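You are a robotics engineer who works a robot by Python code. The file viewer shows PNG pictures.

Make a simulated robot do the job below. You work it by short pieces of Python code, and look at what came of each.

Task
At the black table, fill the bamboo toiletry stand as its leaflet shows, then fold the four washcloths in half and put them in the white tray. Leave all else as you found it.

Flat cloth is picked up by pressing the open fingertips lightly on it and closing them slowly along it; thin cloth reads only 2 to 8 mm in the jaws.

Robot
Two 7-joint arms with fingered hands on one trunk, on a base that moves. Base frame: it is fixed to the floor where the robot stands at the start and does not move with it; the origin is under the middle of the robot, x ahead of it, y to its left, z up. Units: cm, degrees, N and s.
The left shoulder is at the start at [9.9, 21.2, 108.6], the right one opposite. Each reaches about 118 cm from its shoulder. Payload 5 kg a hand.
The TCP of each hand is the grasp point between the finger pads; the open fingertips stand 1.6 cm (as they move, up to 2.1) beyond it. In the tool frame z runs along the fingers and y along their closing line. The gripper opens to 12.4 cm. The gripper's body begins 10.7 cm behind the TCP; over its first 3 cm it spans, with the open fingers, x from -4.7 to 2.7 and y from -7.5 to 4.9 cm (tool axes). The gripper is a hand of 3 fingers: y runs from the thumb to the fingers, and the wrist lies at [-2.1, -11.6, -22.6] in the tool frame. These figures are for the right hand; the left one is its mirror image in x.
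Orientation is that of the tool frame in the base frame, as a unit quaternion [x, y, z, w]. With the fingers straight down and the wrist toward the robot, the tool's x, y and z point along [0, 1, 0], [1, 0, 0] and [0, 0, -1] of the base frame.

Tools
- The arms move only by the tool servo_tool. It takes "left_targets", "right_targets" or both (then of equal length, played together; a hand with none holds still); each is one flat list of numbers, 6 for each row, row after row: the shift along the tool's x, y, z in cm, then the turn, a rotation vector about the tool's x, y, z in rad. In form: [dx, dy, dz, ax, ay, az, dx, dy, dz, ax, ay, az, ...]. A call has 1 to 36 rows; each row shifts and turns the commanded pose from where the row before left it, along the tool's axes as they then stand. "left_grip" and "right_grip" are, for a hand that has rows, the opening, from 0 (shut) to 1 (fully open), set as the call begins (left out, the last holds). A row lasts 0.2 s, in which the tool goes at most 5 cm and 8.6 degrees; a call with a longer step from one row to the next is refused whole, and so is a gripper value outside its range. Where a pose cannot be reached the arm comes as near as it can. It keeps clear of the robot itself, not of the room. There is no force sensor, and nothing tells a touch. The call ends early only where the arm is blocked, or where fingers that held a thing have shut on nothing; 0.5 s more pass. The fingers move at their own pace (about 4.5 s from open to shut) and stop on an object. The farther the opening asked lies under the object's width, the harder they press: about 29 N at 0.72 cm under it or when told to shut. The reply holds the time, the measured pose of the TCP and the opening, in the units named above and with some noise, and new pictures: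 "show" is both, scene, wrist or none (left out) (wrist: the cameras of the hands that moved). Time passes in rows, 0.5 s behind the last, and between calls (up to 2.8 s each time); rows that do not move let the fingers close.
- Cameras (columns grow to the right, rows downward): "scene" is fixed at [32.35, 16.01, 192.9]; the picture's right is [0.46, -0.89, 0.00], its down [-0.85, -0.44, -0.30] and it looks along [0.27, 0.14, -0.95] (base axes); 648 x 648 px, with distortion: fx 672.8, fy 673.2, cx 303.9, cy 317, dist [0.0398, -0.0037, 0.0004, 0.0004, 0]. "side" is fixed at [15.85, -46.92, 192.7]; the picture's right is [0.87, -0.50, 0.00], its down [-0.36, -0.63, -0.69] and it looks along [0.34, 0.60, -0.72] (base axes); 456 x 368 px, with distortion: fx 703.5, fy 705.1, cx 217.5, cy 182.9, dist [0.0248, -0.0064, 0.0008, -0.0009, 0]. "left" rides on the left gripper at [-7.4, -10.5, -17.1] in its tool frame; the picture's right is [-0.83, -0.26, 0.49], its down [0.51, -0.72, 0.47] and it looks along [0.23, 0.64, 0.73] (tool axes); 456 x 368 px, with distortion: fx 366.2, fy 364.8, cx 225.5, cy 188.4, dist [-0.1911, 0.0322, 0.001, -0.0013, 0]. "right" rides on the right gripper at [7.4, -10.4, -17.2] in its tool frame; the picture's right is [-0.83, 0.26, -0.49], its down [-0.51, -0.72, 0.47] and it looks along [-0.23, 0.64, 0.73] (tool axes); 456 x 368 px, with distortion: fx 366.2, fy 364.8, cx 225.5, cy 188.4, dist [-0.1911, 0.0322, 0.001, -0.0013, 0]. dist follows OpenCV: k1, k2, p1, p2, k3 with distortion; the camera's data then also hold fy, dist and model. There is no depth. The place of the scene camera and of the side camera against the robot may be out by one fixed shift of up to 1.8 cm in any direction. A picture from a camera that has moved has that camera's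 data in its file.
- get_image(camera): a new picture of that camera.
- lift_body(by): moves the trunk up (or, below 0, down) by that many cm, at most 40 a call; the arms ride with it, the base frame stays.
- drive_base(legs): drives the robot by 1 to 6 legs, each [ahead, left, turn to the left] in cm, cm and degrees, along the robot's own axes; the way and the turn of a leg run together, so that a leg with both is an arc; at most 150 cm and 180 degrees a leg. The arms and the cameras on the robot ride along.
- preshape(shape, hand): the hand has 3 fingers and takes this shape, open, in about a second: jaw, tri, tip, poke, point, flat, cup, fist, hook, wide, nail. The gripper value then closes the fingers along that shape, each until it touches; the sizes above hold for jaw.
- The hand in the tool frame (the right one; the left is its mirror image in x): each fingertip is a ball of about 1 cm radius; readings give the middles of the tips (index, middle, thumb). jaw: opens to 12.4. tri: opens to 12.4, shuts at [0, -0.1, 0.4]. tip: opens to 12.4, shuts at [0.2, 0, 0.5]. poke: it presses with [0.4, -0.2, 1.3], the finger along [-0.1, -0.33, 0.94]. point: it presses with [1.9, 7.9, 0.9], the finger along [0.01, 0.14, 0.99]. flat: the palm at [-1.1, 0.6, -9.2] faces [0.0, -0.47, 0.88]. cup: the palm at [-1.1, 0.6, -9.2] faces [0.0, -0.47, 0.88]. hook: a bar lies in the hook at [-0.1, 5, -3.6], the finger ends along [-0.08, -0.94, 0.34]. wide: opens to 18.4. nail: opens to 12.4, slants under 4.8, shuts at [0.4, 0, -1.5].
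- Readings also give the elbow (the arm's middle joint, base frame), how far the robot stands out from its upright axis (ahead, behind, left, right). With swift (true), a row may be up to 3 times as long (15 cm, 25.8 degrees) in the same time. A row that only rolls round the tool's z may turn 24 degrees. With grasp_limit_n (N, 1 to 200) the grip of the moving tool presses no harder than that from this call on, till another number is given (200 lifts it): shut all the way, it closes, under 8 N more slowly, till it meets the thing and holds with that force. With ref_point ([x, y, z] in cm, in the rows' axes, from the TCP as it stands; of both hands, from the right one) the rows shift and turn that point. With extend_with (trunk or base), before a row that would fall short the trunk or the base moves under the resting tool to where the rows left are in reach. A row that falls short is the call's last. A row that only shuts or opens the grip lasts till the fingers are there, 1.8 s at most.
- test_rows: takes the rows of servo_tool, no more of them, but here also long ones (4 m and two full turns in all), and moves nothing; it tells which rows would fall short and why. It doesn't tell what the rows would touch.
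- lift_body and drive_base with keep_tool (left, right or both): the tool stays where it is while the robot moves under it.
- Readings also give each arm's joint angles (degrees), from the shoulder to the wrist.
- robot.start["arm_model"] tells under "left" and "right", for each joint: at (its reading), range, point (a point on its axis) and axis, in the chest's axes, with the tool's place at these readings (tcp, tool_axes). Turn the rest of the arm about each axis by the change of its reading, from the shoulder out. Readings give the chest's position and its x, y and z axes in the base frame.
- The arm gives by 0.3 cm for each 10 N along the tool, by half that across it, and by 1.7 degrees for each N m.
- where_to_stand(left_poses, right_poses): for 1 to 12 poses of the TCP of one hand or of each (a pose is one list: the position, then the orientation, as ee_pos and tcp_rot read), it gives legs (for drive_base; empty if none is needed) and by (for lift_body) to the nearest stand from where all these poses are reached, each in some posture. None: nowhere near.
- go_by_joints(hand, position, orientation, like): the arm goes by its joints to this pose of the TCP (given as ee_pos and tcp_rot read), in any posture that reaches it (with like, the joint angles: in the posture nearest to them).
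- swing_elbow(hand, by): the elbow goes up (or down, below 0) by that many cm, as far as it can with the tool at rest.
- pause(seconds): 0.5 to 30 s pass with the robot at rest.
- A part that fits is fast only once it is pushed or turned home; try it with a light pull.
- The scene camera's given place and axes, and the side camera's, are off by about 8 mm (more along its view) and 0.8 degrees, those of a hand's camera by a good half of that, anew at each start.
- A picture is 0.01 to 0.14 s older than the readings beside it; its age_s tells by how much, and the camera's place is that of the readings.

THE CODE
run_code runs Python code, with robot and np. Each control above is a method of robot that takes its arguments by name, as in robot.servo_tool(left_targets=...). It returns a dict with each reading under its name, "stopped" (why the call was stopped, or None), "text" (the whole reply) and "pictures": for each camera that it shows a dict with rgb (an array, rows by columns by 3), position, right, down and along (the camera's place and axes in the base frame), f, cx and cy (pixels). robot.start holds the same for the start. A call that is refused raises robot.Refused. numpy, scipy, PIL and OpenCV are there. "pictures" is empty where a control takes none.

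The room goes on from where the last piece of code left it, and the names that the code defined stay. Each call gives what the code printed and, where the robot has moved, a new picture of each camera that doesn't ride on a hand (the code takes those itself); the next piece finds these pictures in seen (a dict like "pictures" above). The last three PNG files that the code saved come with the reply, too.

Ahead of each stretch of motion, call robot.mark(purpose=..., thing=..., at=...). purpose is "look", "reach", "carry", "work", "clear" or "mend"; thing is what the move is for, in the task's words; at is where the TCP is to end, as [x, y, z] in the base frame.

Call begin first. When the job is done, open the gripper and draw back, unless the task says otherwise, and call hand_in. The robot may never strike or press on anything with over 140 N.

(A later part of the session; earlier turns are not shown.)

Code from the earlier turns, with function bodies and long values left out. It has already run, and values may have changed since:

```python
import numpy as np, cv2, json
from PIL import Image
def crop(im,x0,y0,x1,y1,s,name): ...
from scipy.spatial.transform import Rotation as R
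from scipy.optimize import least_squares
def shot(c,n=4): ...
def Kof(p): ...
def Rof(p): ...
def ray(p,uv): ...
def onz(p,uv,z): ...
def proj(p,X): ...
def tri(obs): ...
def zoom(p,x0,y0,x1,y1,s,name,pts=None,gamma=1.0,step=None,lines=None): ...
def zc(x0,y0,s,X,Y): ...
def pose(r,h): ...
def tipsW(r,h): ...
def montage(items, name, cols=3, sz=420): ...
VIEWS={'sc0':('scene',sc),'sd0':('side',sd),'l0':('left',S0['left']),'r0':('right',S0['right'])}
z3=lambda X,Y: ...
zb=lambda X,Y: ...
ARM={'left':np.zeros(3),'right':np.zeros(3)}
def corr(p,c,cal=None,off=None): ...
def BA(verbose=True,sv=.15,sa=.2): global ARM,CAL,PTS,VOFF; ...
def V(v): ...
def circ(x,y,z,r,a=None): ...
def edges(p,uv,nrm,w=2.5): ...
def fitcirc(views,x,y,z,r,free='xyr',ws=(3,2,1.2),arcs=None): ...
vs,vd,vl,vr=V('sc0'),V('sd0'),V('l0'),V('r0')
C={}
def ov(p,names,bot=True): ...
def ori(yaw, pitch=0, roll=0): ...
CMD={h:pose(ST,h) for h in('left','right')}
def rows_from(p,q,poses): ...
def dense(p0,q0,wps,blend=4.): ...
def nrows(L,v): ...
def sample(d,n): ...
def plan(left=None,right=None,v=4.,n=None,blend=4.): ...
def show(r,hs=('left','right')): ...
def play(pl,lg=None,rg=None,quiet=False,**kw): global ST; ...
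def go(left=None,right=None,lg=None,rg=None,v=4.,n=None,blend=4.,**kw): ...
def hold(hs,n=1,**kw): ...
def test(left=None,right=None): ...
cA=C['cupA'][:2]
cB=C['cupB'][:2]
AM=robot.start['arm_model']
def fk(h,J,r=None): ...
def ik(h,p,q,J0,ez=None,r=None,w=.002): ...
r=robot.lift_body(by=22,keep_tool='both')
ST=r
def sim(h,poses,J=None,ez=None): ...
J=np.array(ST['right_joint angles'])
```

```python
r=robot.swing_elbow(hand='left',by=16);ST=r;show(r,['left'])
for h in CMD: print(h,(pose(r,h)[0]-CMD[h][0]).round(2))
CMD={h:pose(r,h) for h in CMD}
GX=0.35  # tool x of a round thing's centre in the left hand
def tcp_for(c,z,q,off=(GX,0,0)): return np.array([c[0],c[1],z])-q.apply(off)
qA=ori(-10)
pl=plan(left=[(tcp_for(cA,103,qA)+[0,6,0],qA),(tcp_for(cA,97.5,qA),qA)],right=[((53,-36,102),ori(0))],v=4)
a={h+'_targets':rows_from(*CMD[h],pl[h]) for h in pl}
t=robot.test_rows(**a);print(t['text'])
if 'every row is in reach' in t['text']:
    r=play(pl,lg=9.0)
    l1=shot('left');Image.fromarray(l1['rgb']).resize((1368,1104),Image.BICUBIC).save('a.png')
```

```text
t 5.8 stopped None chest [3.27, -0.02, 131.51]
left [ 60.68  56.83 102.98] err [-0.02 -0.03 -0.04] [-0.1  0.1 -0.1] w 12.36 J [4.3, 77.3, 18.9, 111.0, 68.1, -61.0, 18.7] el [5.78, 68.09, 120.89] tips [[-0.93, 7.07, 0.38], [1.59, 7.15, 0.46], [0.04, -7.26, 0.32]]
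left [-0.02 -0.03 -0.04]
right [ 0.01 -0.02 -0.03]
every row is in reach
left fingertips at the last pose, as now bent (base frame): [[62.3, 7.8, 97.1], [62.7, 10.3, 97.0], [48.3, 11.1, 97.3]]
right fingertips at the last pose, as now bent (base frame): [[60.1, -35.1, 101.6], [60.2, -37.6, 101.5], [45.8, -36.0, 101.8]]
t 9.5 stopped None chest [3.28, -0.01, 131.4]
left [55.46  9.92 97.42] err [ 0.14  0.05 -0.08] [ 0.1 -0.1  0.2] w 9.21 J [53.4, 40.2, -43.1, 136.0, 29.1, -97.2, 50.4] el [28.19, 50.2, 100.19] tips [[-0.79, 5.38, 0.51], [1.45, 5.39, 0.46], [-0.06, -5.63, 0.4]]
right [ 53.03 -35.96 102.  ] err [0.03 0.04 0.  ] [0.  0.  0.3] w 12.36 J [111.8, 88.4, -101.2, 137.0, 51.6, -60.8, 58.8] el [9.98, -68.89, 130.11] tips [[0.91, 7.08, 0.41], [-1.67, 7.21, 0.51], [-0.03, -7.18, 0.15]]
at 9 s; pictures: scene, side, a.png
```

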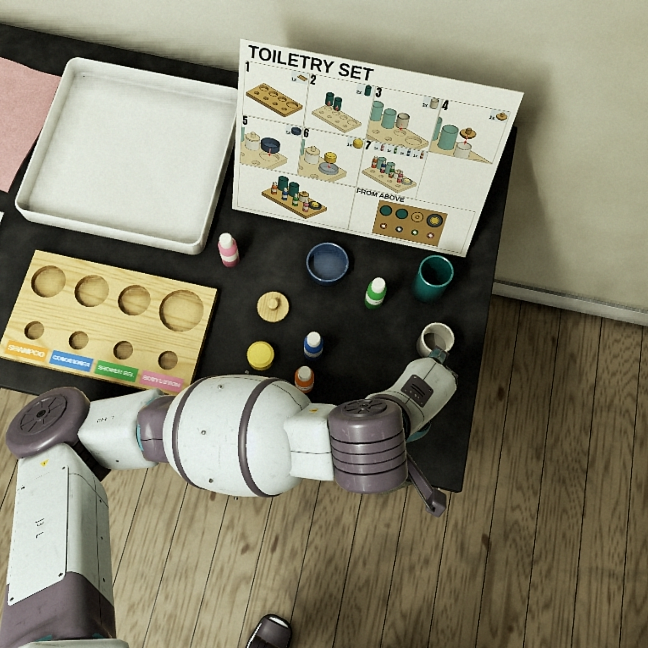

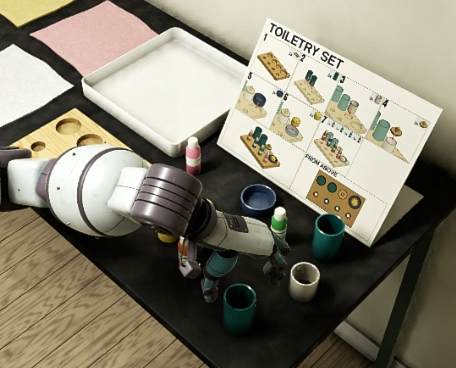

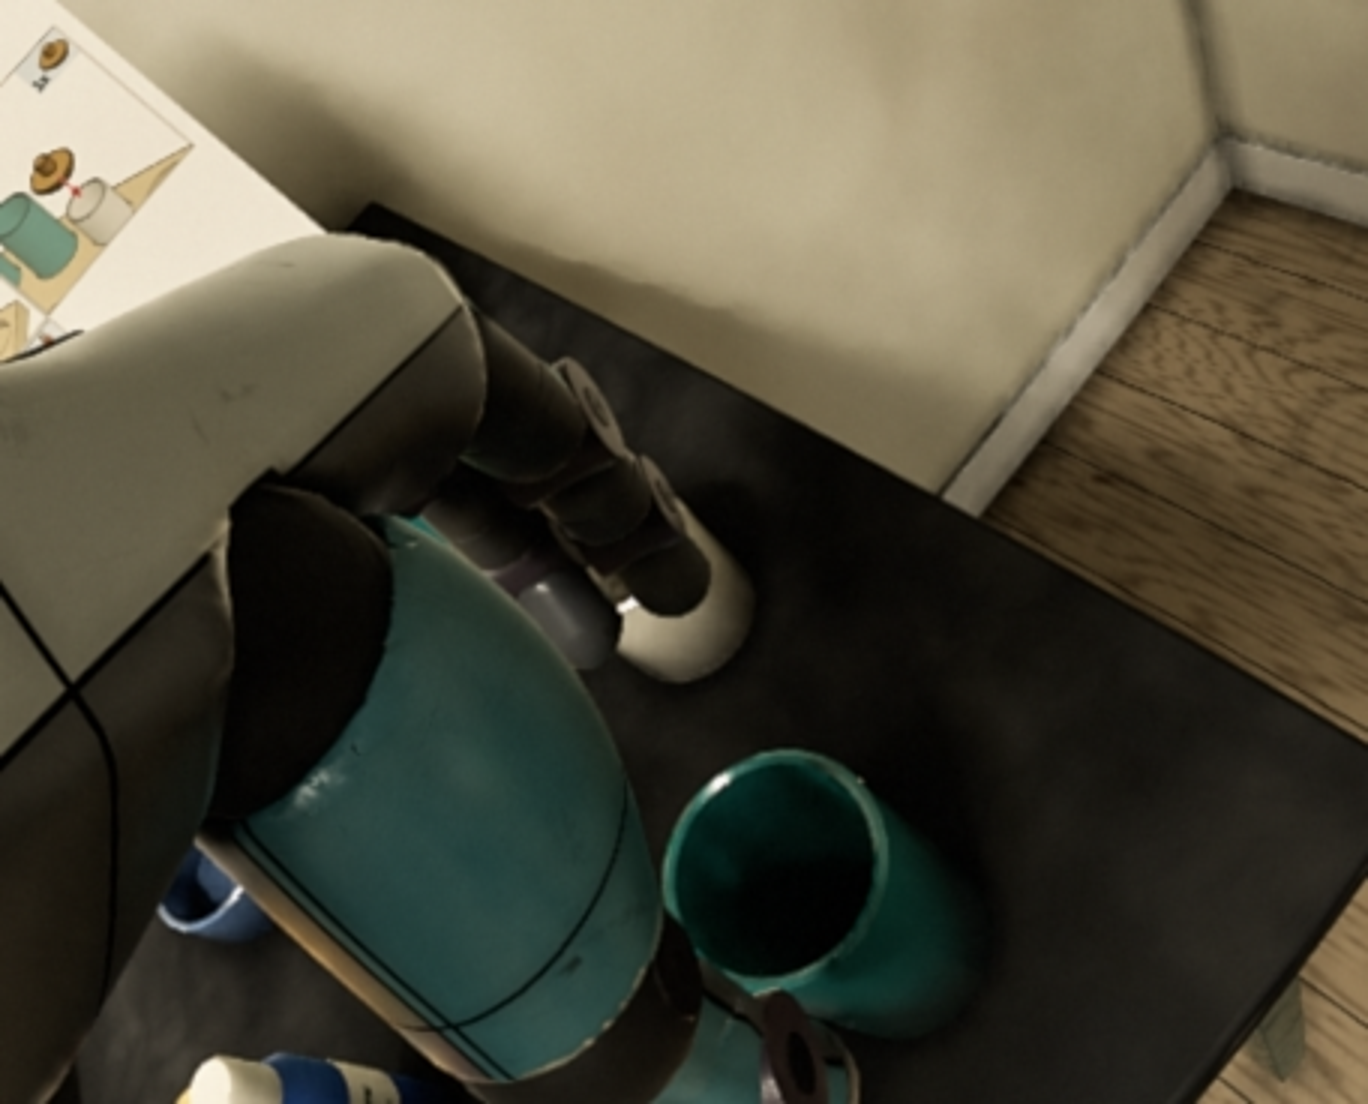

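```python
sc1=shot('scene',6);sd1=shot('side',6)
VIEWS['l1']=('left',l1);VIEWS['sc1']=('scene',sc1);VIEWS['sd1']=('side',sd1)
ST1=ST
v1=V('l1')
c,e=fitcirc([v1],*C['cupA'],'xyz',ws=(5,3,1.5));print(c.round(2),e,C['cupA'].round(2))
T=tipsW(ST,'left')
zoom(v1,150,130,350,368,5,'a.png',gamma=.55,lines=ov(v1,['cupA','jar'])+[proj(v1,circ(*c))],pts=proj(v1,T+ARM['left']))
s1=V('sc1');d1=V('sd1')
for n in['h1','h2','h3','h4','b1','b2','b3','b4']:
    c,e=fitcirc([s1],*C[n]);print(n,c.round(2),round(e,2),C[n].round(2))
zoom(d1,180,220,320,340,8,'b.png',gamma=.55,pts=proj(d1,T))
zoom(d1,0,0,260,200,5,'c.png',gamma=1)
```

```text
[55.19 10.23 93.41  2.76] 0.17975973734897538 [55.38 10.22 92.96  2.76]
h1 [48.59 72.38 86.61  2.86] 0.07 [48.6  72.35 86.61  2.83]
h2 [50.6  65.07 86.61  2.85] 0.07 [50.59 65.07 86.61  2.84]
h3 [52.55 57.93 86.61  2.69] 0.09 [52.55 57.93 86.61  2.69]
h4 [54.69 50.04 86.61  3.69] 0.09 [54.7  50.03 86.61  3.68]
b1 [40.4  69.53 86.61  1.58] 0.08 [40.4  69.52 86.61  1.54]
b2 [42.38 62.2  86.61  1.57] 0.07 [42.39 62.2  86.61  1.57]
b3 [44.38 54.87 86.61  1.58] 0.07 [44.39 54.88 86.61  1.57]
b4 [46.37 47.55 86.61  1.58] 0.07 [46.39 47.53 86.61  1.57]
at 9 s; pictures: a.png, b.png, c.png
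```

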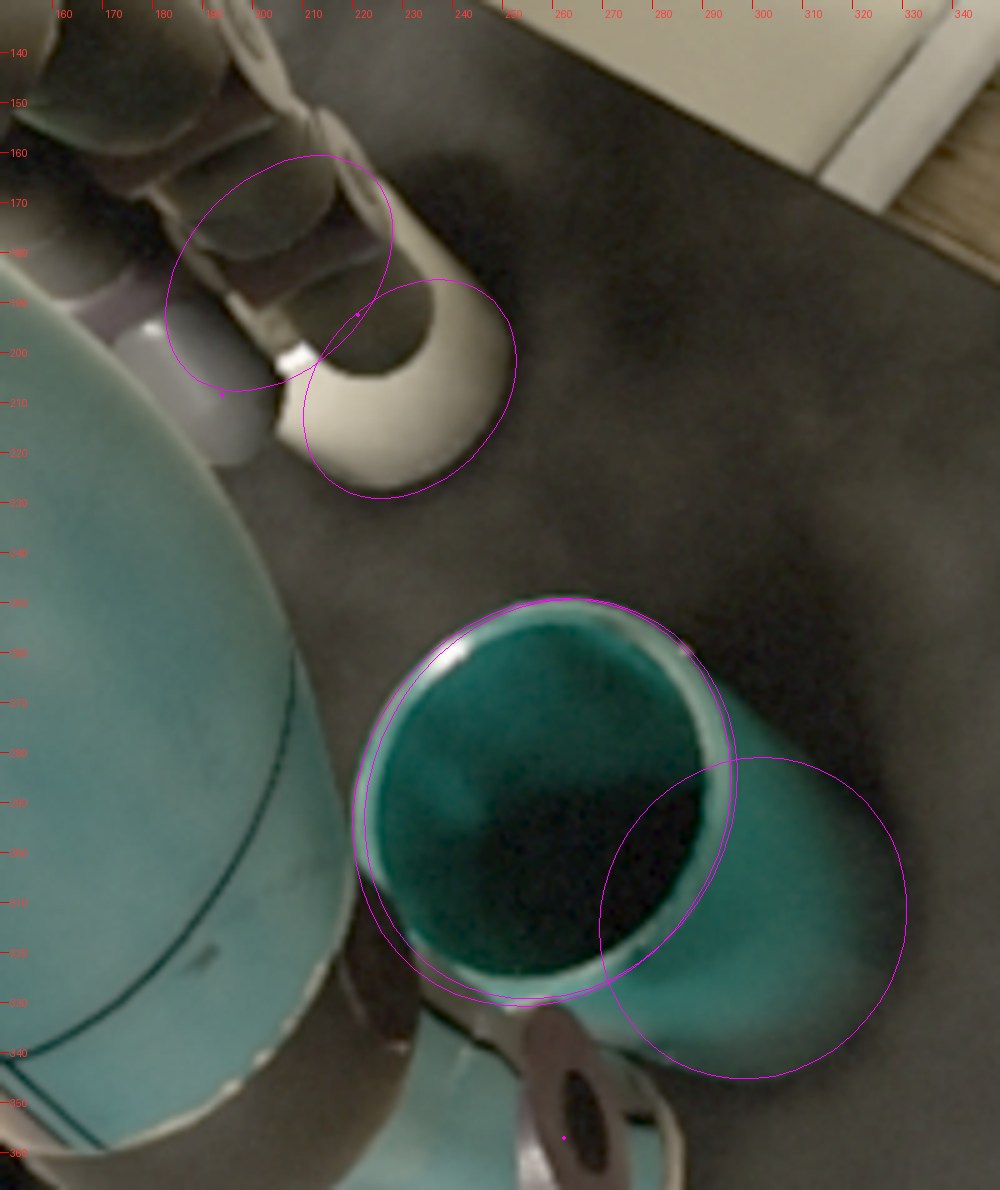

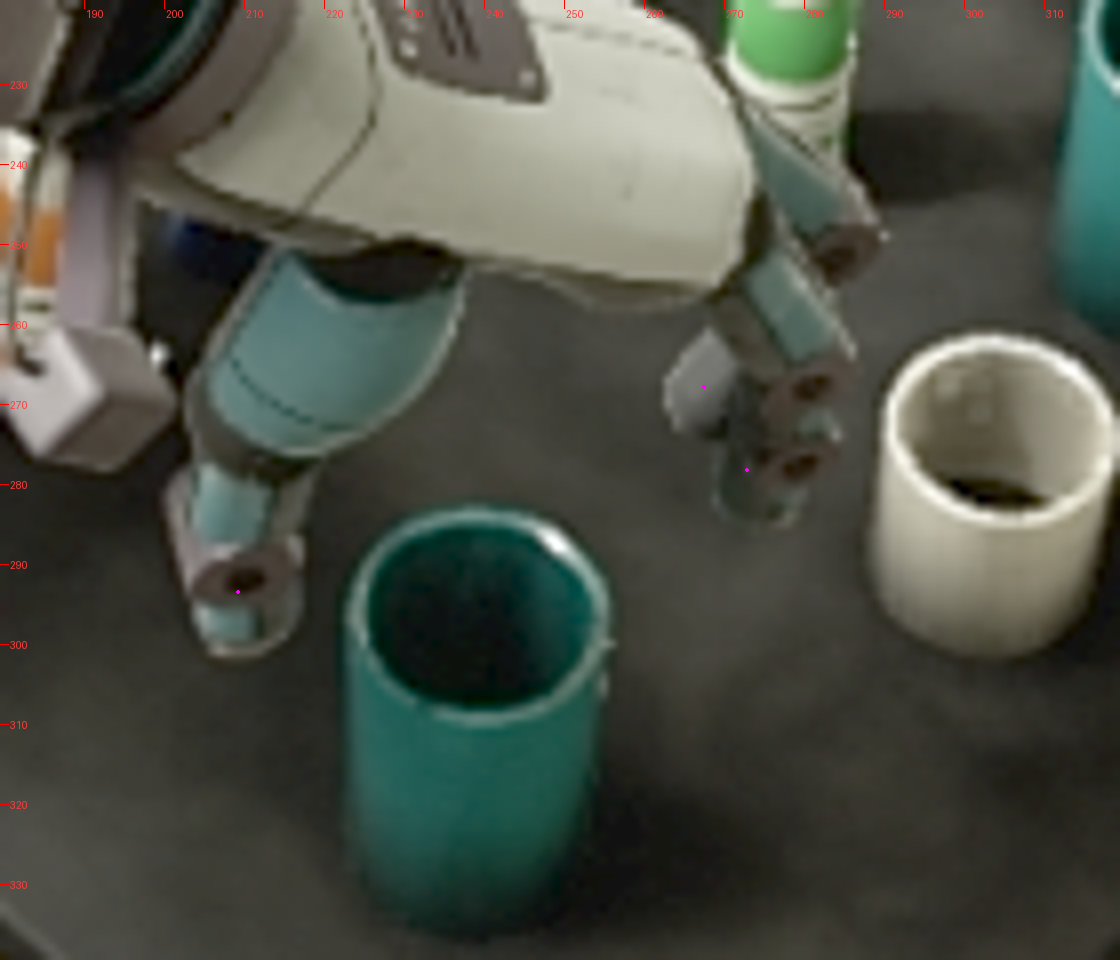

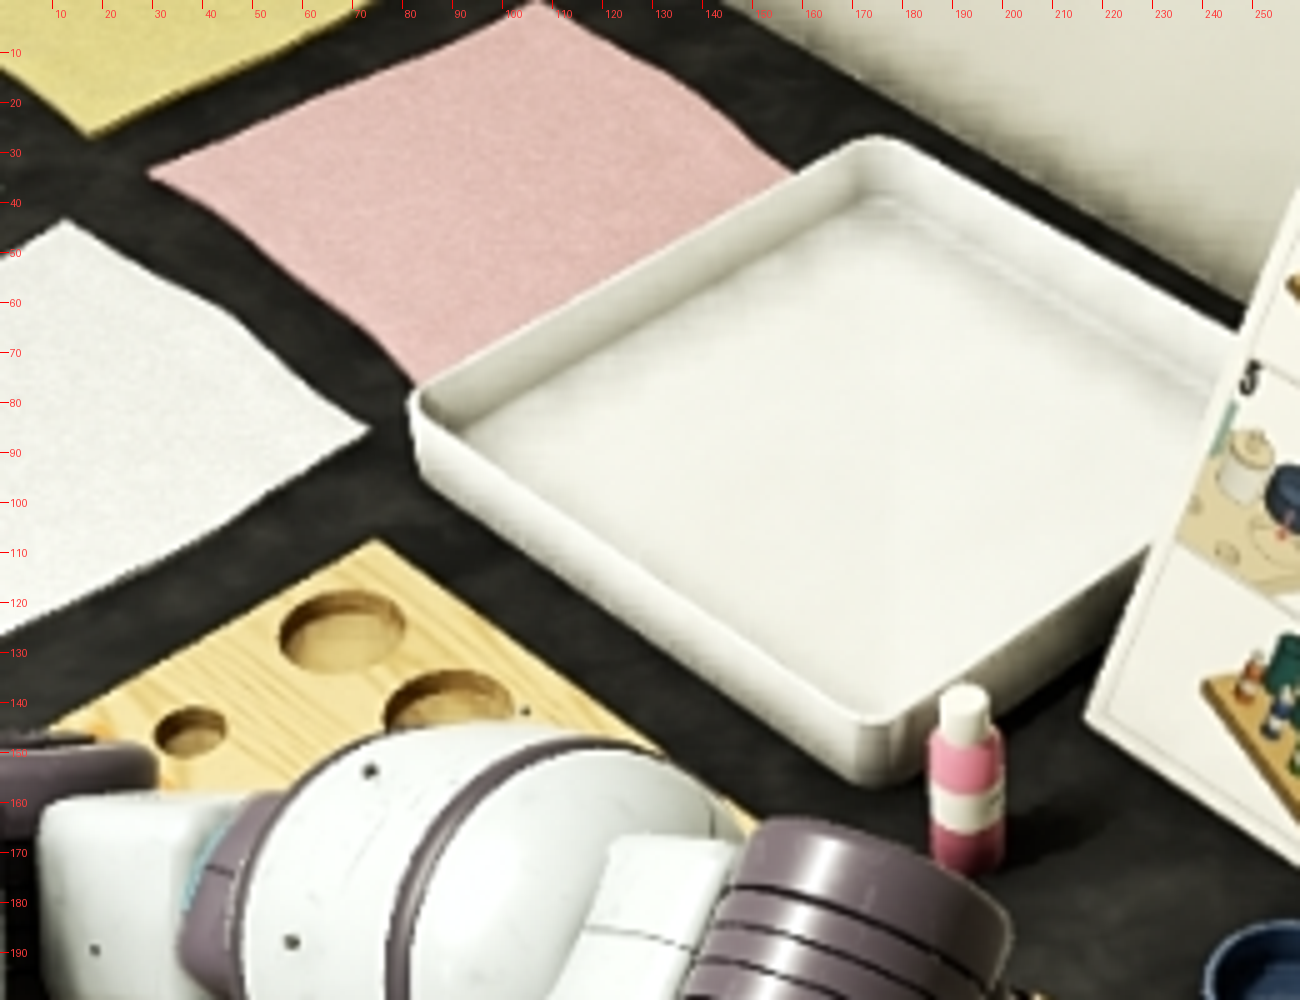

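```python
c=(55.25,10.17)
go(left=[(tcp_for(c,90.8,qA),qA)],lg=7.8,v=2.5)
hold(['left'],1,lg=0,grasp_limit_n=15)
def tool_cam(p,r,h='left'):
    # calibrated hand camera expressed in the tool frame
    q=corr(p,h);P_,Q=pose(r,h);o=dict(q)
    o['position']=Q.inv().apply(q['position']-P_)
    for k in('right','down','along'): o[k]=Q.inv().apply(q[k])
    return o
l2=shot('left');ST2=ST
v2=corr(l2,'left')
zoom(v2,150,130,400,368,4,'a.png',gamma=.55,lines=[proj(v2,circ(*c,z,2.74)) for z in(93.2,84.9)],pts=proj(v2,tipsW(ST,'left')))
```

```text
t 11.0 stopped None chest [3.28, -0.01, 131.39]
left [55.32  9.93 90.77] err [ 0.13  0.1  -0.03] [ 0.1 -0.1  0. ] w 7.98 J [48.0, 41.7, -46.2, 133.1, 23.1, -89.5, 50.4] el [24.81, 51.02, 98.7] tips [[-0.85, 4.86, 0.48], [1.53, 4.79, 0.5], [0.05, -4.99, 0.35]]
t 13.2 stopped None chest [3.29, -0.01, 131.38]
left [55.31  9.93 90.74] err [ 0.12  0.1  -0.06] [-0.  -0.2  0. ] w 4.51 J [47.9, 41.7, -46.2, 133.1, 23.0, -89.4, 50.4] el [24.69, 51.0, 98.61] tips [[-0.87, 2.92, 0.56], [1.56, 3.06, 0.41], [-0.04, -3.7, 0.24]]
at 13 s; pictures: scene, side, a.png
```

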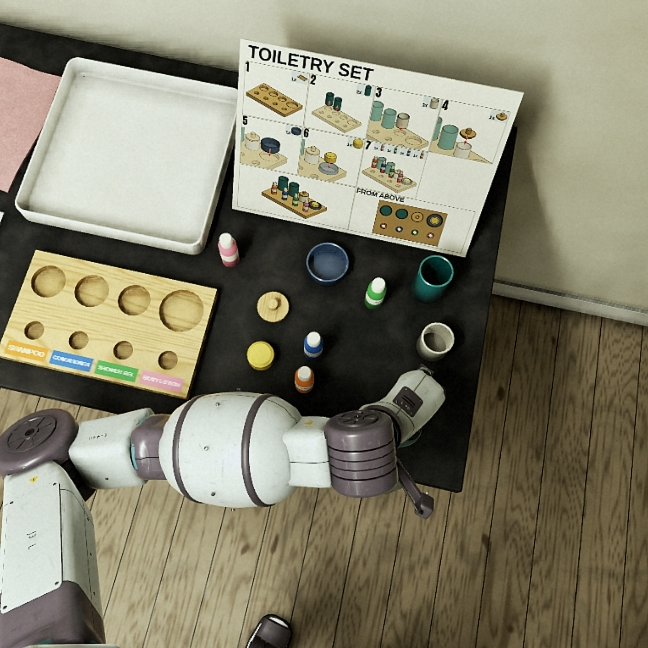

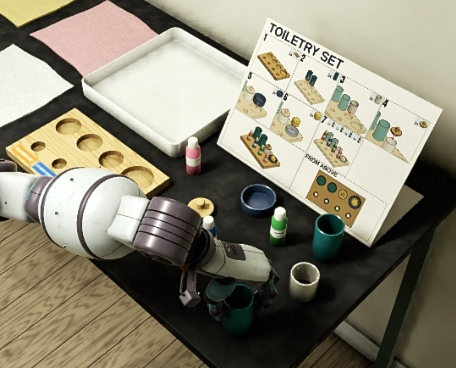

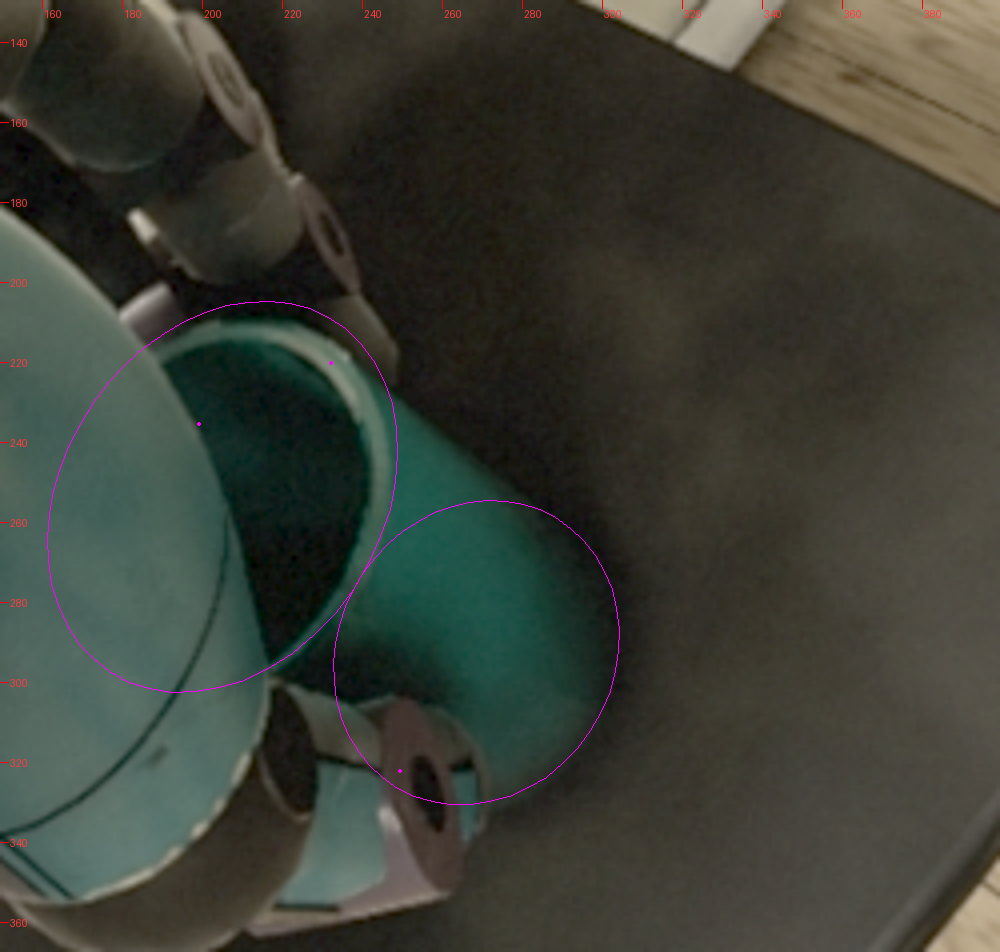

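```python
qS=ori(15)
off=np.array([0.4,-0.25,0])
p0=CMD['left'][0]
tg=tcp_for(C['h1'],94.0,qS,off)
robot.mark(purpose='carry',thing='first green tumbler',at=[float(tg[0]),float(tg[1]),91.4])
go(left=[(p0+[0,0,12],qA),(tg+[1,-6,8.5],qS),(tg+[0,0,3],qS),(tg,qS)],v=4,blend=5)
l3=shot('left');sd3=shot('side',6);sc3=shot('scene',4);ST3=ST
v3=corr(l3,'left');d3=corr(sd3,'side');s3=corr(sc3,'scene')
def held(r,off,zs,rad,h='left',a=None):
    P_,Q=pose(r,h);return [P_+Q.apply(circ(off[0],off[1],z,rad,a)) for z in zs]
H=held(ST,off,(-2.4,6.0),2.7)
zoom(v3,150,170,400,368,5,'a.png',gamma=.7,lines=[proj(v3,x) for x in H]+ov(v3,['h1','h2','b1','b2','h3']))
zoom(d3,20,60,140,170,9,'b.png',gamma=.7,lines=[proj(d3,x) for x in H]+ov(d3,['h1','h2','b1']))
```

```text
t 18.9 stopped None chest [3.3, 0.02, 131.47]
left [48.93 72.06 94.12] err [-0.01  0.03  0.12] [ 0.  -0.2 -0. ] w 4.3 J [-10.9, 55.9, 42.4, 106.3, 58.8, -66.4, 7.7] el [-5.41, 62.19, 108.22] tips [[-0.81, 2.79, 0.51], [1.48, 3.09, 0.32], [-0.08, -3.74, 0.37]]
at 19 s; pictures: scene, side, a.png, b.png
```

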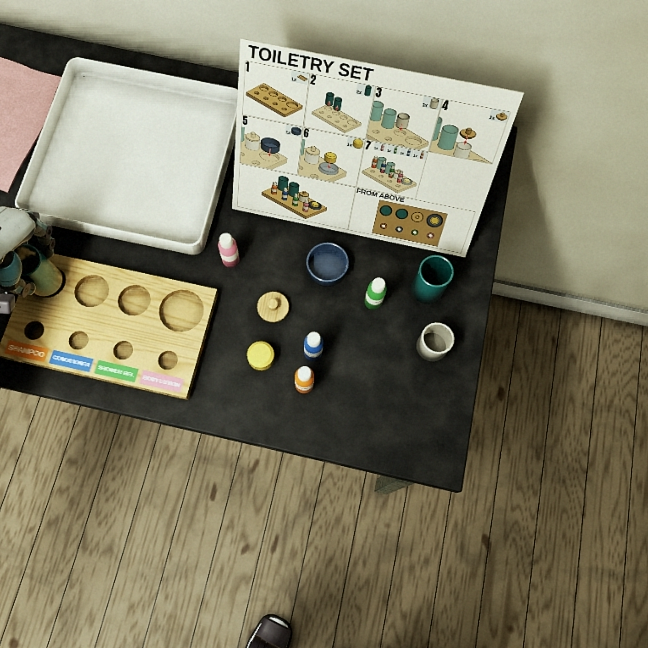

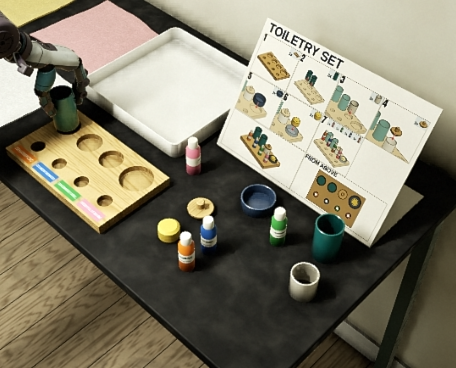

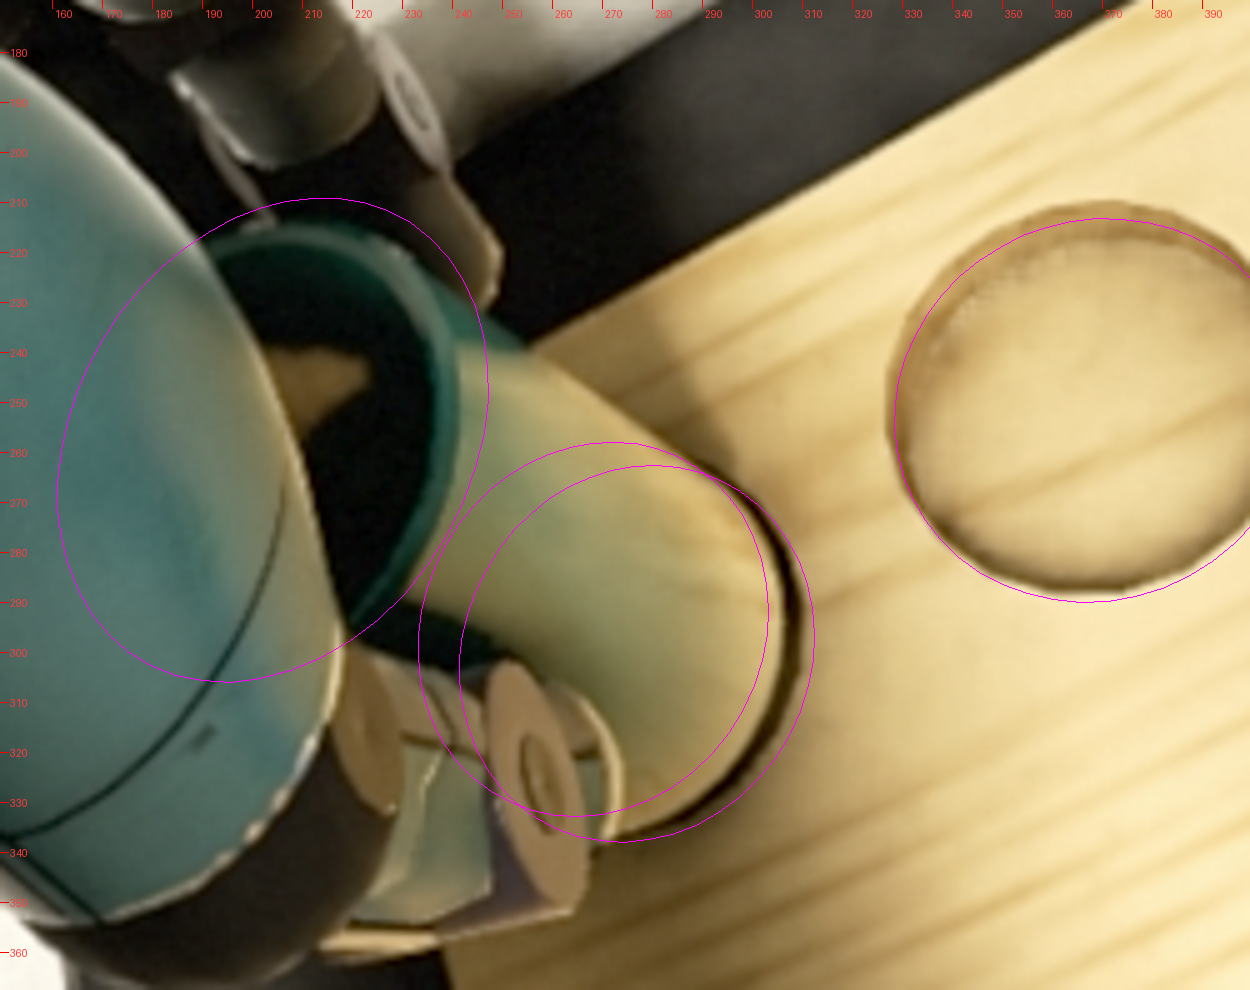

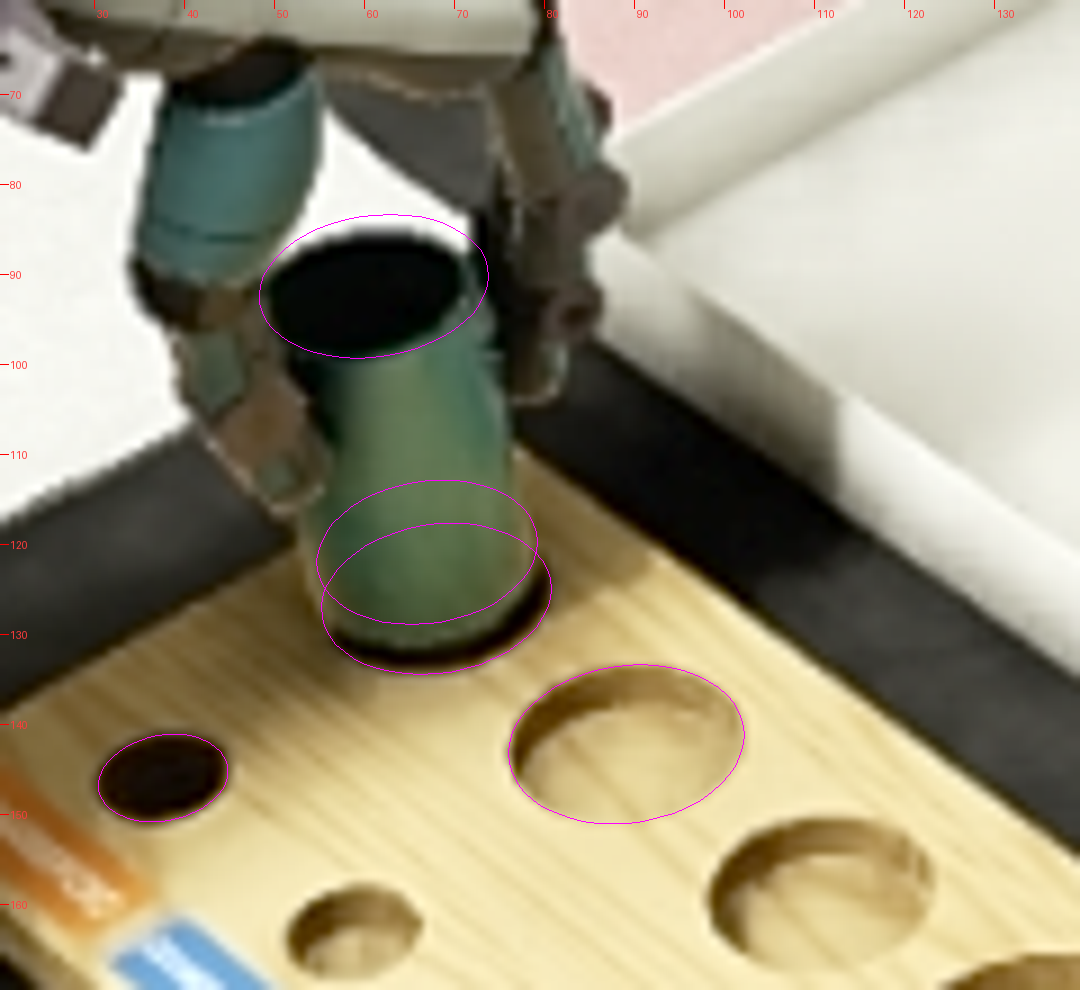

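```python
def shifted(p,t,rv=(0,0,0)):
    q=dict(p);q['position']=np.array(p['position'])+t
    Q=R.from_rotvec(rv)
    for k in('right','down','along'): q[k]=Q.apply(p[k])
    return q
def register(p,circles,ws=(5,2.5,1.5),mask=None):
    # shift of the camera so that the stand's circles match
    x=np.zeros(6)
    for w in ws:
        q=shifted(p,x[:3],x[3:]);E=[]
        for c in circles:
            a=np.linspace(0,2*np.pi,60,endpoint=False);X=circ(*c,a=a)
            uv=proj(q,X);tg=proj(q,circ(*c,a=a+.01))-uv;tg/=np.linalg.norm(tg,axis=1,keepdims=True);n=np.c_[tg[:,1],-tg[:,0]]
            e,ok=edges(q,np.clip(uv,-50,700),n,w)
            if mask: ok&=mask(uv)
            E.append((X[ok],e[ok],n[ok]))
        X,e,n=[np.concatenate([k[i] for k in E]) for i in range(3)]
        f=lambda x: np.r_[((proj(shifted(p,x[:3],x[3:]),X)-e)*n).sum(1),x[:3]/.5*.5,x[3:]/.004*.5]
        s=least_squares(f,x,loss='cauchy',f_scale=.5);x=s.x
    print('reg',x[:3].round(2),np.degrees(x[3:]).round(2),'n',len(X),'med',np.median(np.abs(s.fun)).round(2))
    return shifted(p,x[:3],x[3:]),x
def cyl_outline(p,b,ax,h,r,n=40):
    # b bottom centre, ax unit axis (up). returns rim circle, bottom silhouette arc, two side lines (3D)
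    e1=np.cross(ax,[0,1,0]);e1/=np.linalg.norm(e1);e2=np.cross(ax,e1)
    d=np.array(p['position'])-b;dx,dy=d@e1,d@e2;a0=np.arctan2(dy,dx);da=np.arccos(r/np.hypot(dx,dy))
    P_=lambda a,z: b+np.outer(np.cos(a),e1)*r+np.outer(np.sin(a),e2)*r+np.outer(z*np.ones_like(a),ax)
    z=np.linspace(0,h,n)
    return dict(rim=P_(a0+np.linspace(0,2*np.pi,2*n),h),bot=P_(a0+np.linspace(-da,da,n),0),s1=P_(np.full(n,a0+da),z),s2=P_(np.full(n,a0-da),z))
def d2poly(pt,L):
    a=L[:-1];v=L[1:]-a;t=np.clip(((pt-a)*v).sum(1)/(v*v).sum(1),0,1);d=pt-a-t[:,None]*v;i=(d*d).sum(1).argmin()
    return np.sign(v[i,0]*d[i,1]-v[i,1]*d[i,0])*np.linalg.norm(d[i])
def axof(t): a=np.array([t[0],t[1],1.]);return a/np.linalg.norm(a)
def fitcyl(obs,b0,h,r,sh=.1,sr=.04,sz=.3,st=.08):
    # obs: (view, class, pts, sigma)
    def f(x):
        o=[]
        for p,k,pts,sg in obs:
            O=cyl_outline(p,x[:3],axof(x[3:5]),x[5],x[6])
            Ls=[proj(p,O[j]) for j in (['rim'] if k=='rim' else ['s1','s2'] if k=='side' else ['bot'] if k=='bot' else ['s1','s2','bot'])]
            for pt in pts: o.append(min((d2poly(pt,L) for L in Ls),key=abs)/sg)
        return np.r_[o,(x[5]-h)/sh,(x[6]-r)/sr,(x[2]-b0[2])/sz,x[3:5]/st,(x[:2]-b0[:2])/1.]
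    s=least_squares(f,np.r_[b0,0,0,h,r],loss='soft_l1');x=s.x
    sd_=np.sqrt(np.diag(np.linalg.inv(s.jac.T@s.jac)))
    print('bottom',x[:3].round(2),'+-',sd_[:3].round(2),'tilt deg',np.degrees(x[3:5]).round(1),'+-',np.degrees(sd_[3:5]).round(1),'h,r',x[5:].round(2),'rms',np.sqrt((s.fun**2).mean()).round(2))
    return x
def cyl_lines(p,x): return [proj(p,v) for v in cyl_outline(p,x[:3],axof(x[3:5]),x[5],x[6]).values()]
def Z(x0,y0,s,pts): return [zc(x0,y0,s,*q) for q in pts]
HC={k:C[k]+[0,0,0,.03] for k in C if k[0] in'hb' and len(k)==2}
w3,x3=register(v3,[HC[k] for k in('h2','h3','h1','b2')],mask=lambda uv:uv[:,0]>290)
obs=[(w3,'rim',Z(150,170,5,[(310,222),(380,240),(430,290),(455,360),(458,430),(445,500),(415,565)]),1),
(w3,'out',Z(150,170,5,[(470,308),(540,358),(620,412),(690,460),(740,500),(770,555),(785,620),(778,690),(750,750),(710,797),(660,827)]),.7),
(d3,'rim',Z(20,60,9,[(370,232),(300,250),(440,240)]),.6),
(d3,'out',Z(20,60,9,[(508,400),(520,480),(303,540),(315,600),(345,635),(410,651),(480,630),(525,580)]),.6)]
x=fitcyl(obs,np.array([48.6,72.38,88.0]),8.3,2.7);print(C['h1'])
zoom(w3,150,170,456,368,4,'a.png',gamma=.7,lines=cyl_lines(w3,x)+[proj(w3,circ(*HC[k])) for k in('h1','h2','h3')])
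zoom(d3,20,60,140,170,9,'b.png',gamma=.7,lines=cyl_lines(d3,x))
zoom(s3,0,220,100,320,9,'c.png',gamma=.7,lines=cyl_lines(s3,x)+[proj(s3,circ(*HC['h1']))])
```

```text
reg [-0.01  0.06 -0.67] [-0.18 -0.2   0.28] n 127 med 0.23
bottom [48.25 72.08 87.68] +- [0.05 0.07 0.14] tilt deg [-0.1  3.7] +- [0.5 0.4] h,r [8.35 2.73] rms 0.62
[48.59622956 72.35239698 86.61        2.83267219]
at 19 s; pictures: a.png, b.png, c.png
```

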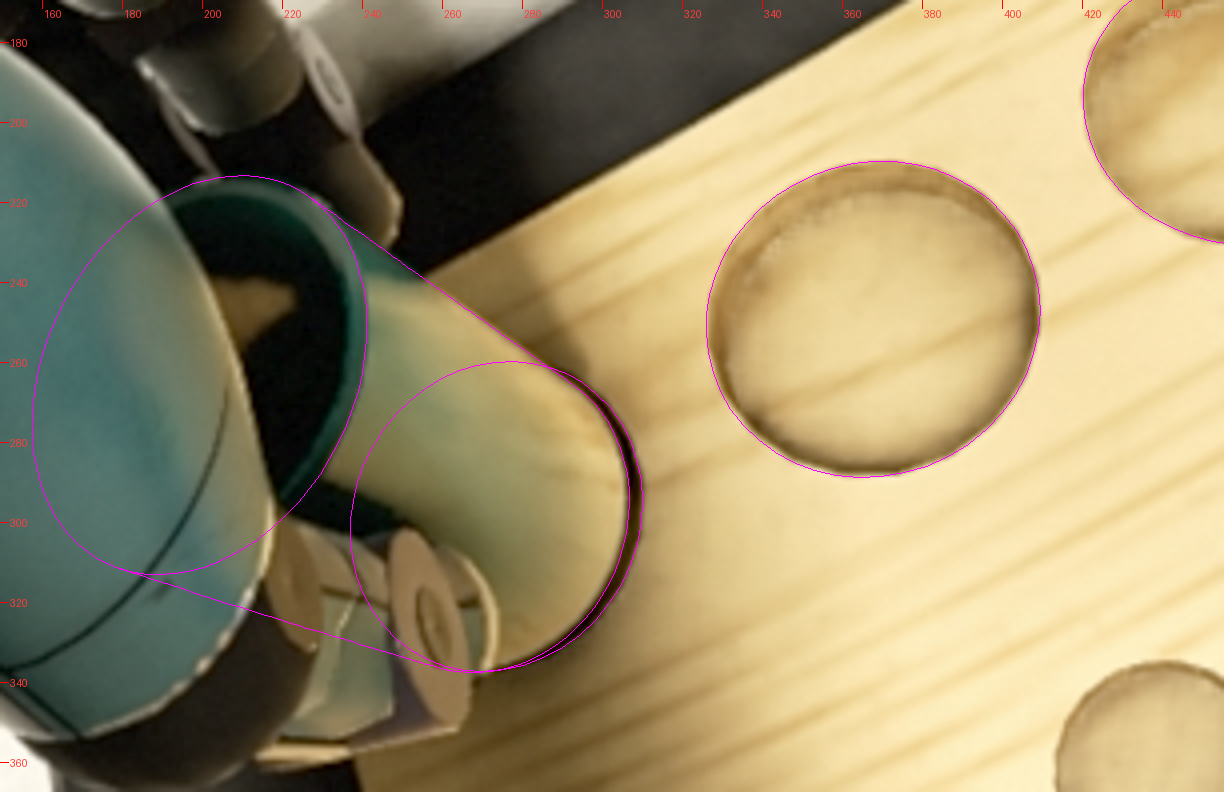

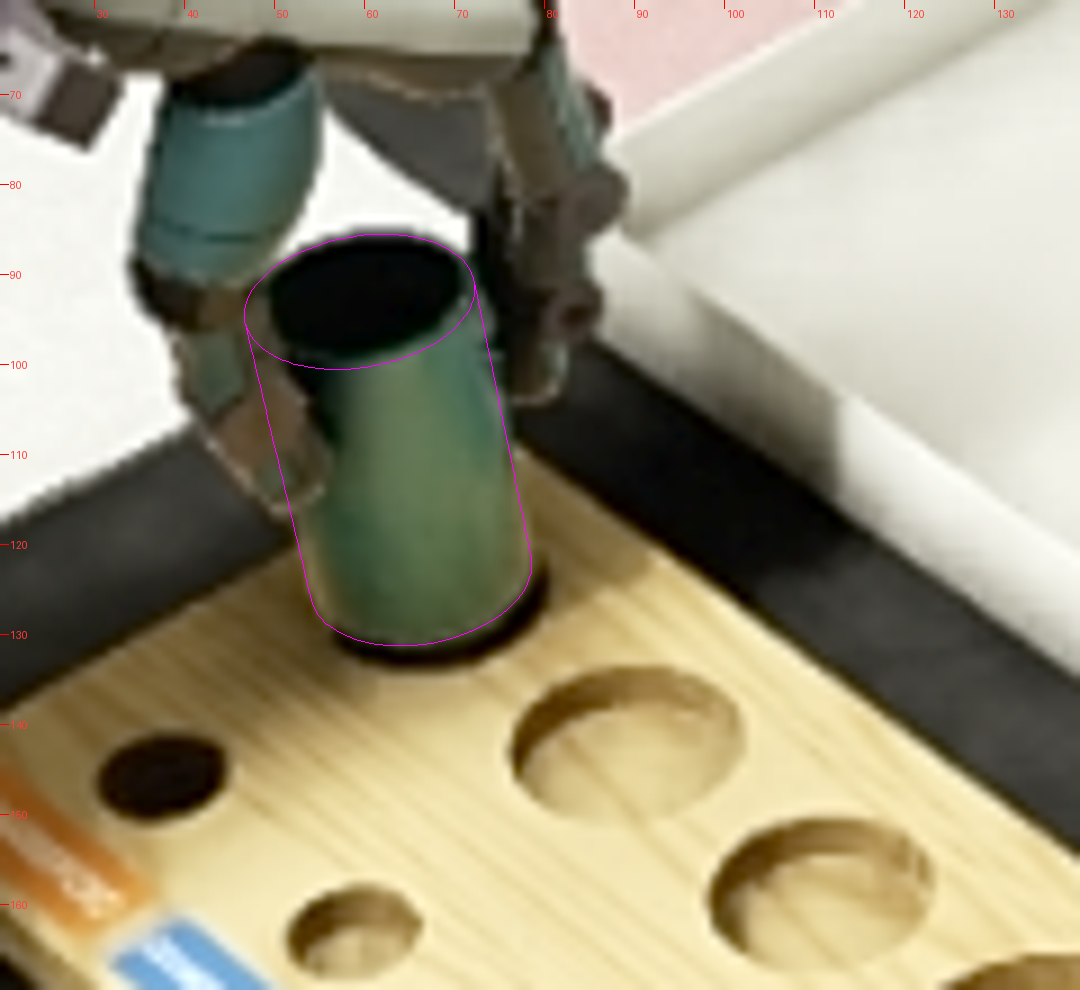

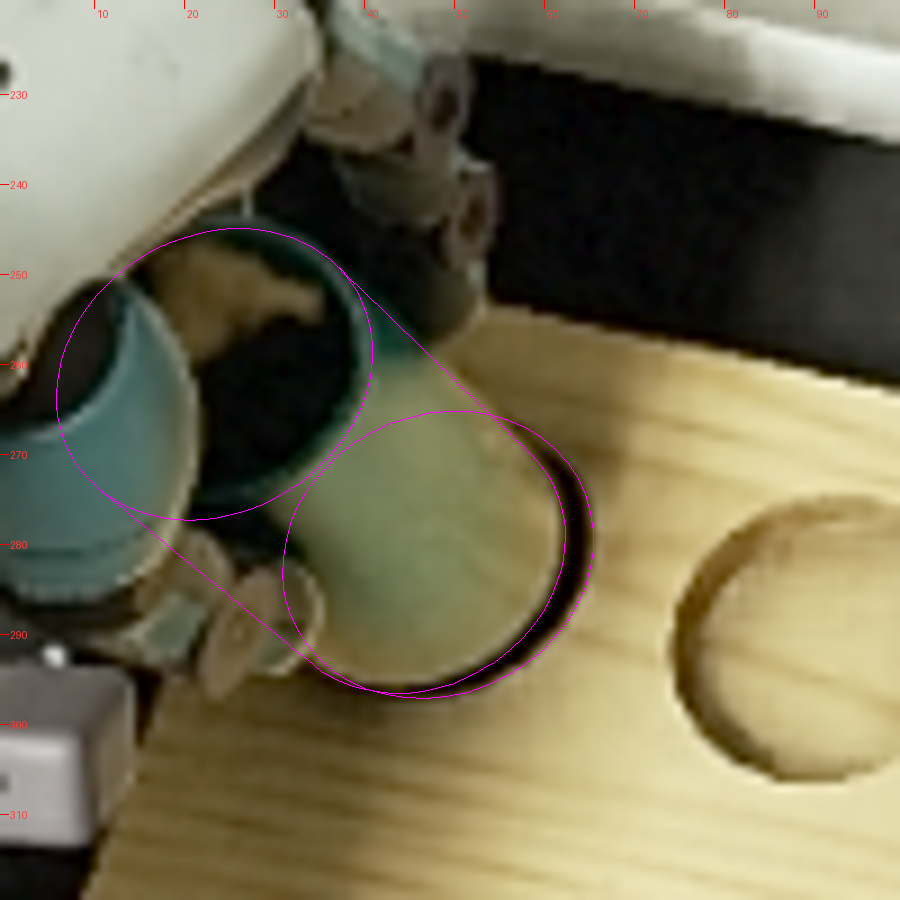

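```python
obs+=[(s3,'out',Z(0,220,9,[(400,315),(455,368),(500,415),(545,470),(560,530),(548,595),(510,645),(460,675),(400,686),(345,672)]),.5),(s3,'rim',Z(0,220,9,[(240,215),(310,238),(355,285)]),.6)]
x=fitcyl(obs,np.array([48.6,72.38,88.0]),8.3,2.7)
# depth of recess from the far wall in the side view
for z in(85.2,85.4,85.6): print(z,(proj(d3,circ(*HC['h2'][:2],z,HC['h2'][3]))[:,1].min()+.5-60)*9)
def align(x,target,h='left',k=1.):
    # pose of the hand that stands the fitted cylinder upright with its bottom at target
    p,q=CMD[h];ax=axof(x[3:5]*k);rv=np.cross(ax,[0,0,1.]);Q=R.from_rotvec(rv)
    return np.array(target)+Q.apply(p-x[:3]),Q*q
hx=np.array([48.6,72.37])
a1=align(x,[*hx,87.2]);a2=align(x,[*hx,86.0])
go(left=[a1,a2],v=.7,blend=.3)
l4=shot('left');sd4=shot('side',4);sc4=shot('scene',4)
xx=np.r_[hx,86.0,0,0,x[5:]]
v4,_=register(corr(l4,'left'),[HC[k] for k in('h2','h3','b2')],mask=lambda uv:uv[:,0]>290)
d4=corr(sd4,'side');s4=corr(sc4,'scene')
montage([(v4,270,280,75,None,cyl_lines(v4,xx)),(d4,68,115,30,None,cyl_lines(d4,xx)),(s4,40,275,36,None,cyl_lines(s4,xx)),(v4,270,280,75),(d4,68,115,30),(s4,40,275,36)],'a.png')
```

```text
bottom [48.31 72.18 87.6 ] +- [0.04 0.06 0.1 ] tilt deg [-0.1  3.8] +- [0.4 0.4] h,r [8.32 2.77] rms 0.83
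85.2 706.1586165183726
85.4 700.216017868849
85.6 694.2624890082432
t 20.7 stopped None chest [3.33, 0.02, 131.42]
left [49.3  71.9  92.53] err [0.06 0.1  0.15] [ 0.1 -0.1 -0.1] w 4.3 J [-11.7, 56.0, 40.1, 107.6, 53.7, -63.9, 9.6] el [-5.69, 62.09, 108.21] tips [[-0.81, 2.79, 0.51], [1.48, 3.09, 0.32], [-0.08, -3.74, 0.37]]
reg [ 0.07  0.1  -0.5 ] [-0.16  0.08  0.21] n 102 med 0.25
at 21 s; pictures: scene, side, a.png
```

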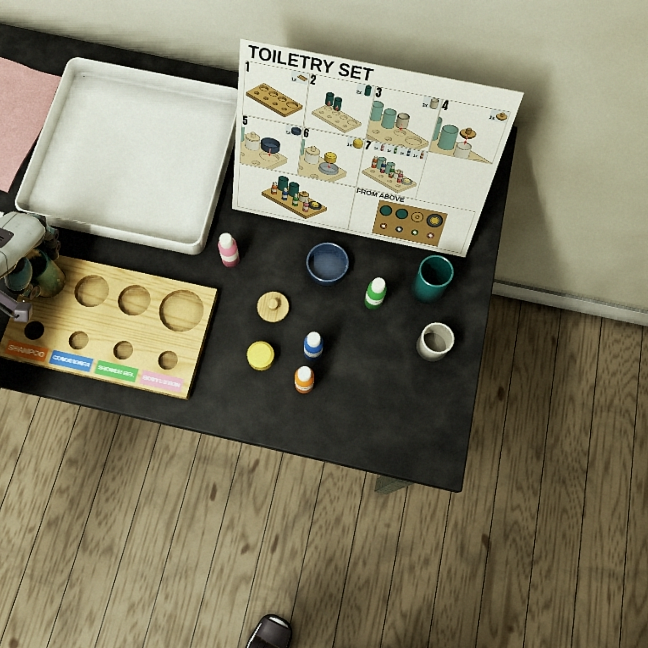

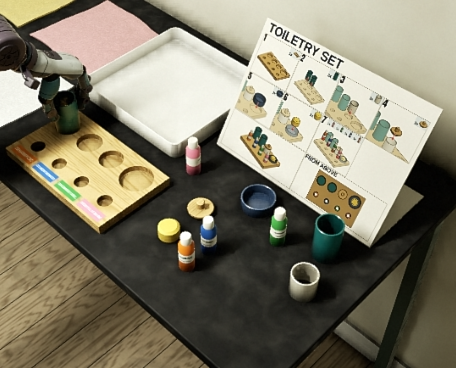

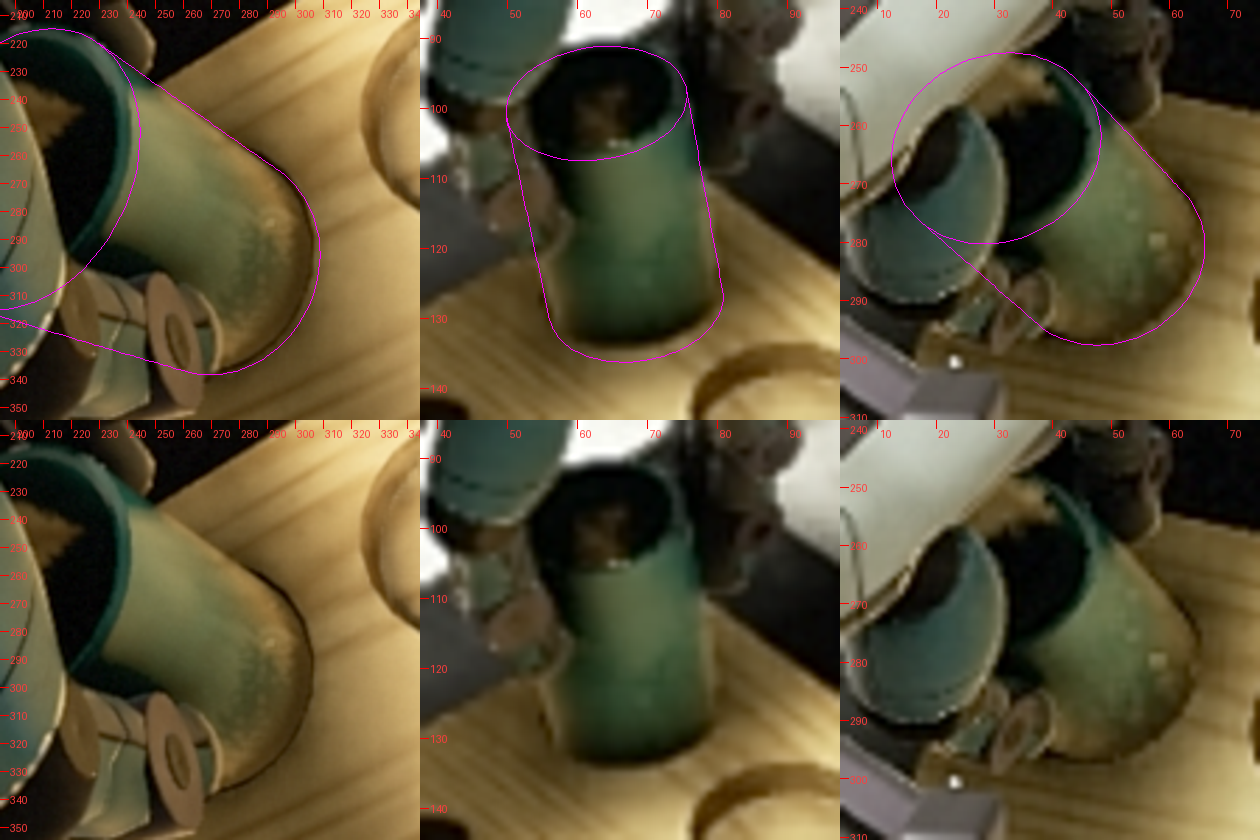

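```python
p,q=CMD['left']
go(left=[(p+[-.03,-.03,-0.8],q)],n=2)
l5=shot('left',2)
robot.mark(purpose='clear',thing='first green tumbler',at=[49.3,71.8,100.])
hold(['left'],1,lg=8.2)
l6=shot('left',2);sd6=shot('side',4);sc6=shot('scene',4)
d6=corr(sd6,'side');s6=corr(sc6,'scene');xx=np.r_[hx,85.35,0,0,8.3,2.74]
montage([(l5,270,280,75),(l6,270,280,75),(d6,68,115,30,None,cyl_lines(d6,xx)),(s6,40,275,36,None,cyl_lines(s6,xx))],'a.png',cols=2,sz=500)
```

```text
t 21.5 stopped None chest [3.26, -0.05, 131.4]
left [49.23 71.9  91.94] err [0.02 0.13 0.36] [ 0.2 -0.2 -0.1] w 4.3 J [-11.6, 55.7, 39.5, 107.3, 53.4, -63.3, 9.5] el [-5.68, 62.02, 108.01] tips [[-0.81, 2.79, 0.51], [1.48, 3.09, 0.32], [-0.08, -3.74, 0.37]]
t 23.1 stopped None chest [3.32, 0.02, 131.41]
left [49.28 71.84 91.66] err [0.07 0.07 0.08] [ 0.1 -0.  -0. ] w 8.33 J [-11.5, 55.6, 39.2, 107.3, 53.2, -63.2, 9.6] el [-5.68, 61.9, 107.9] tips [[-0.86, 5.08, 0.47], [1.59, 4.99, 0.43], [-0.02, -5.21, 0.42]]
at 23 s; pictures: scene, side, a.png
```

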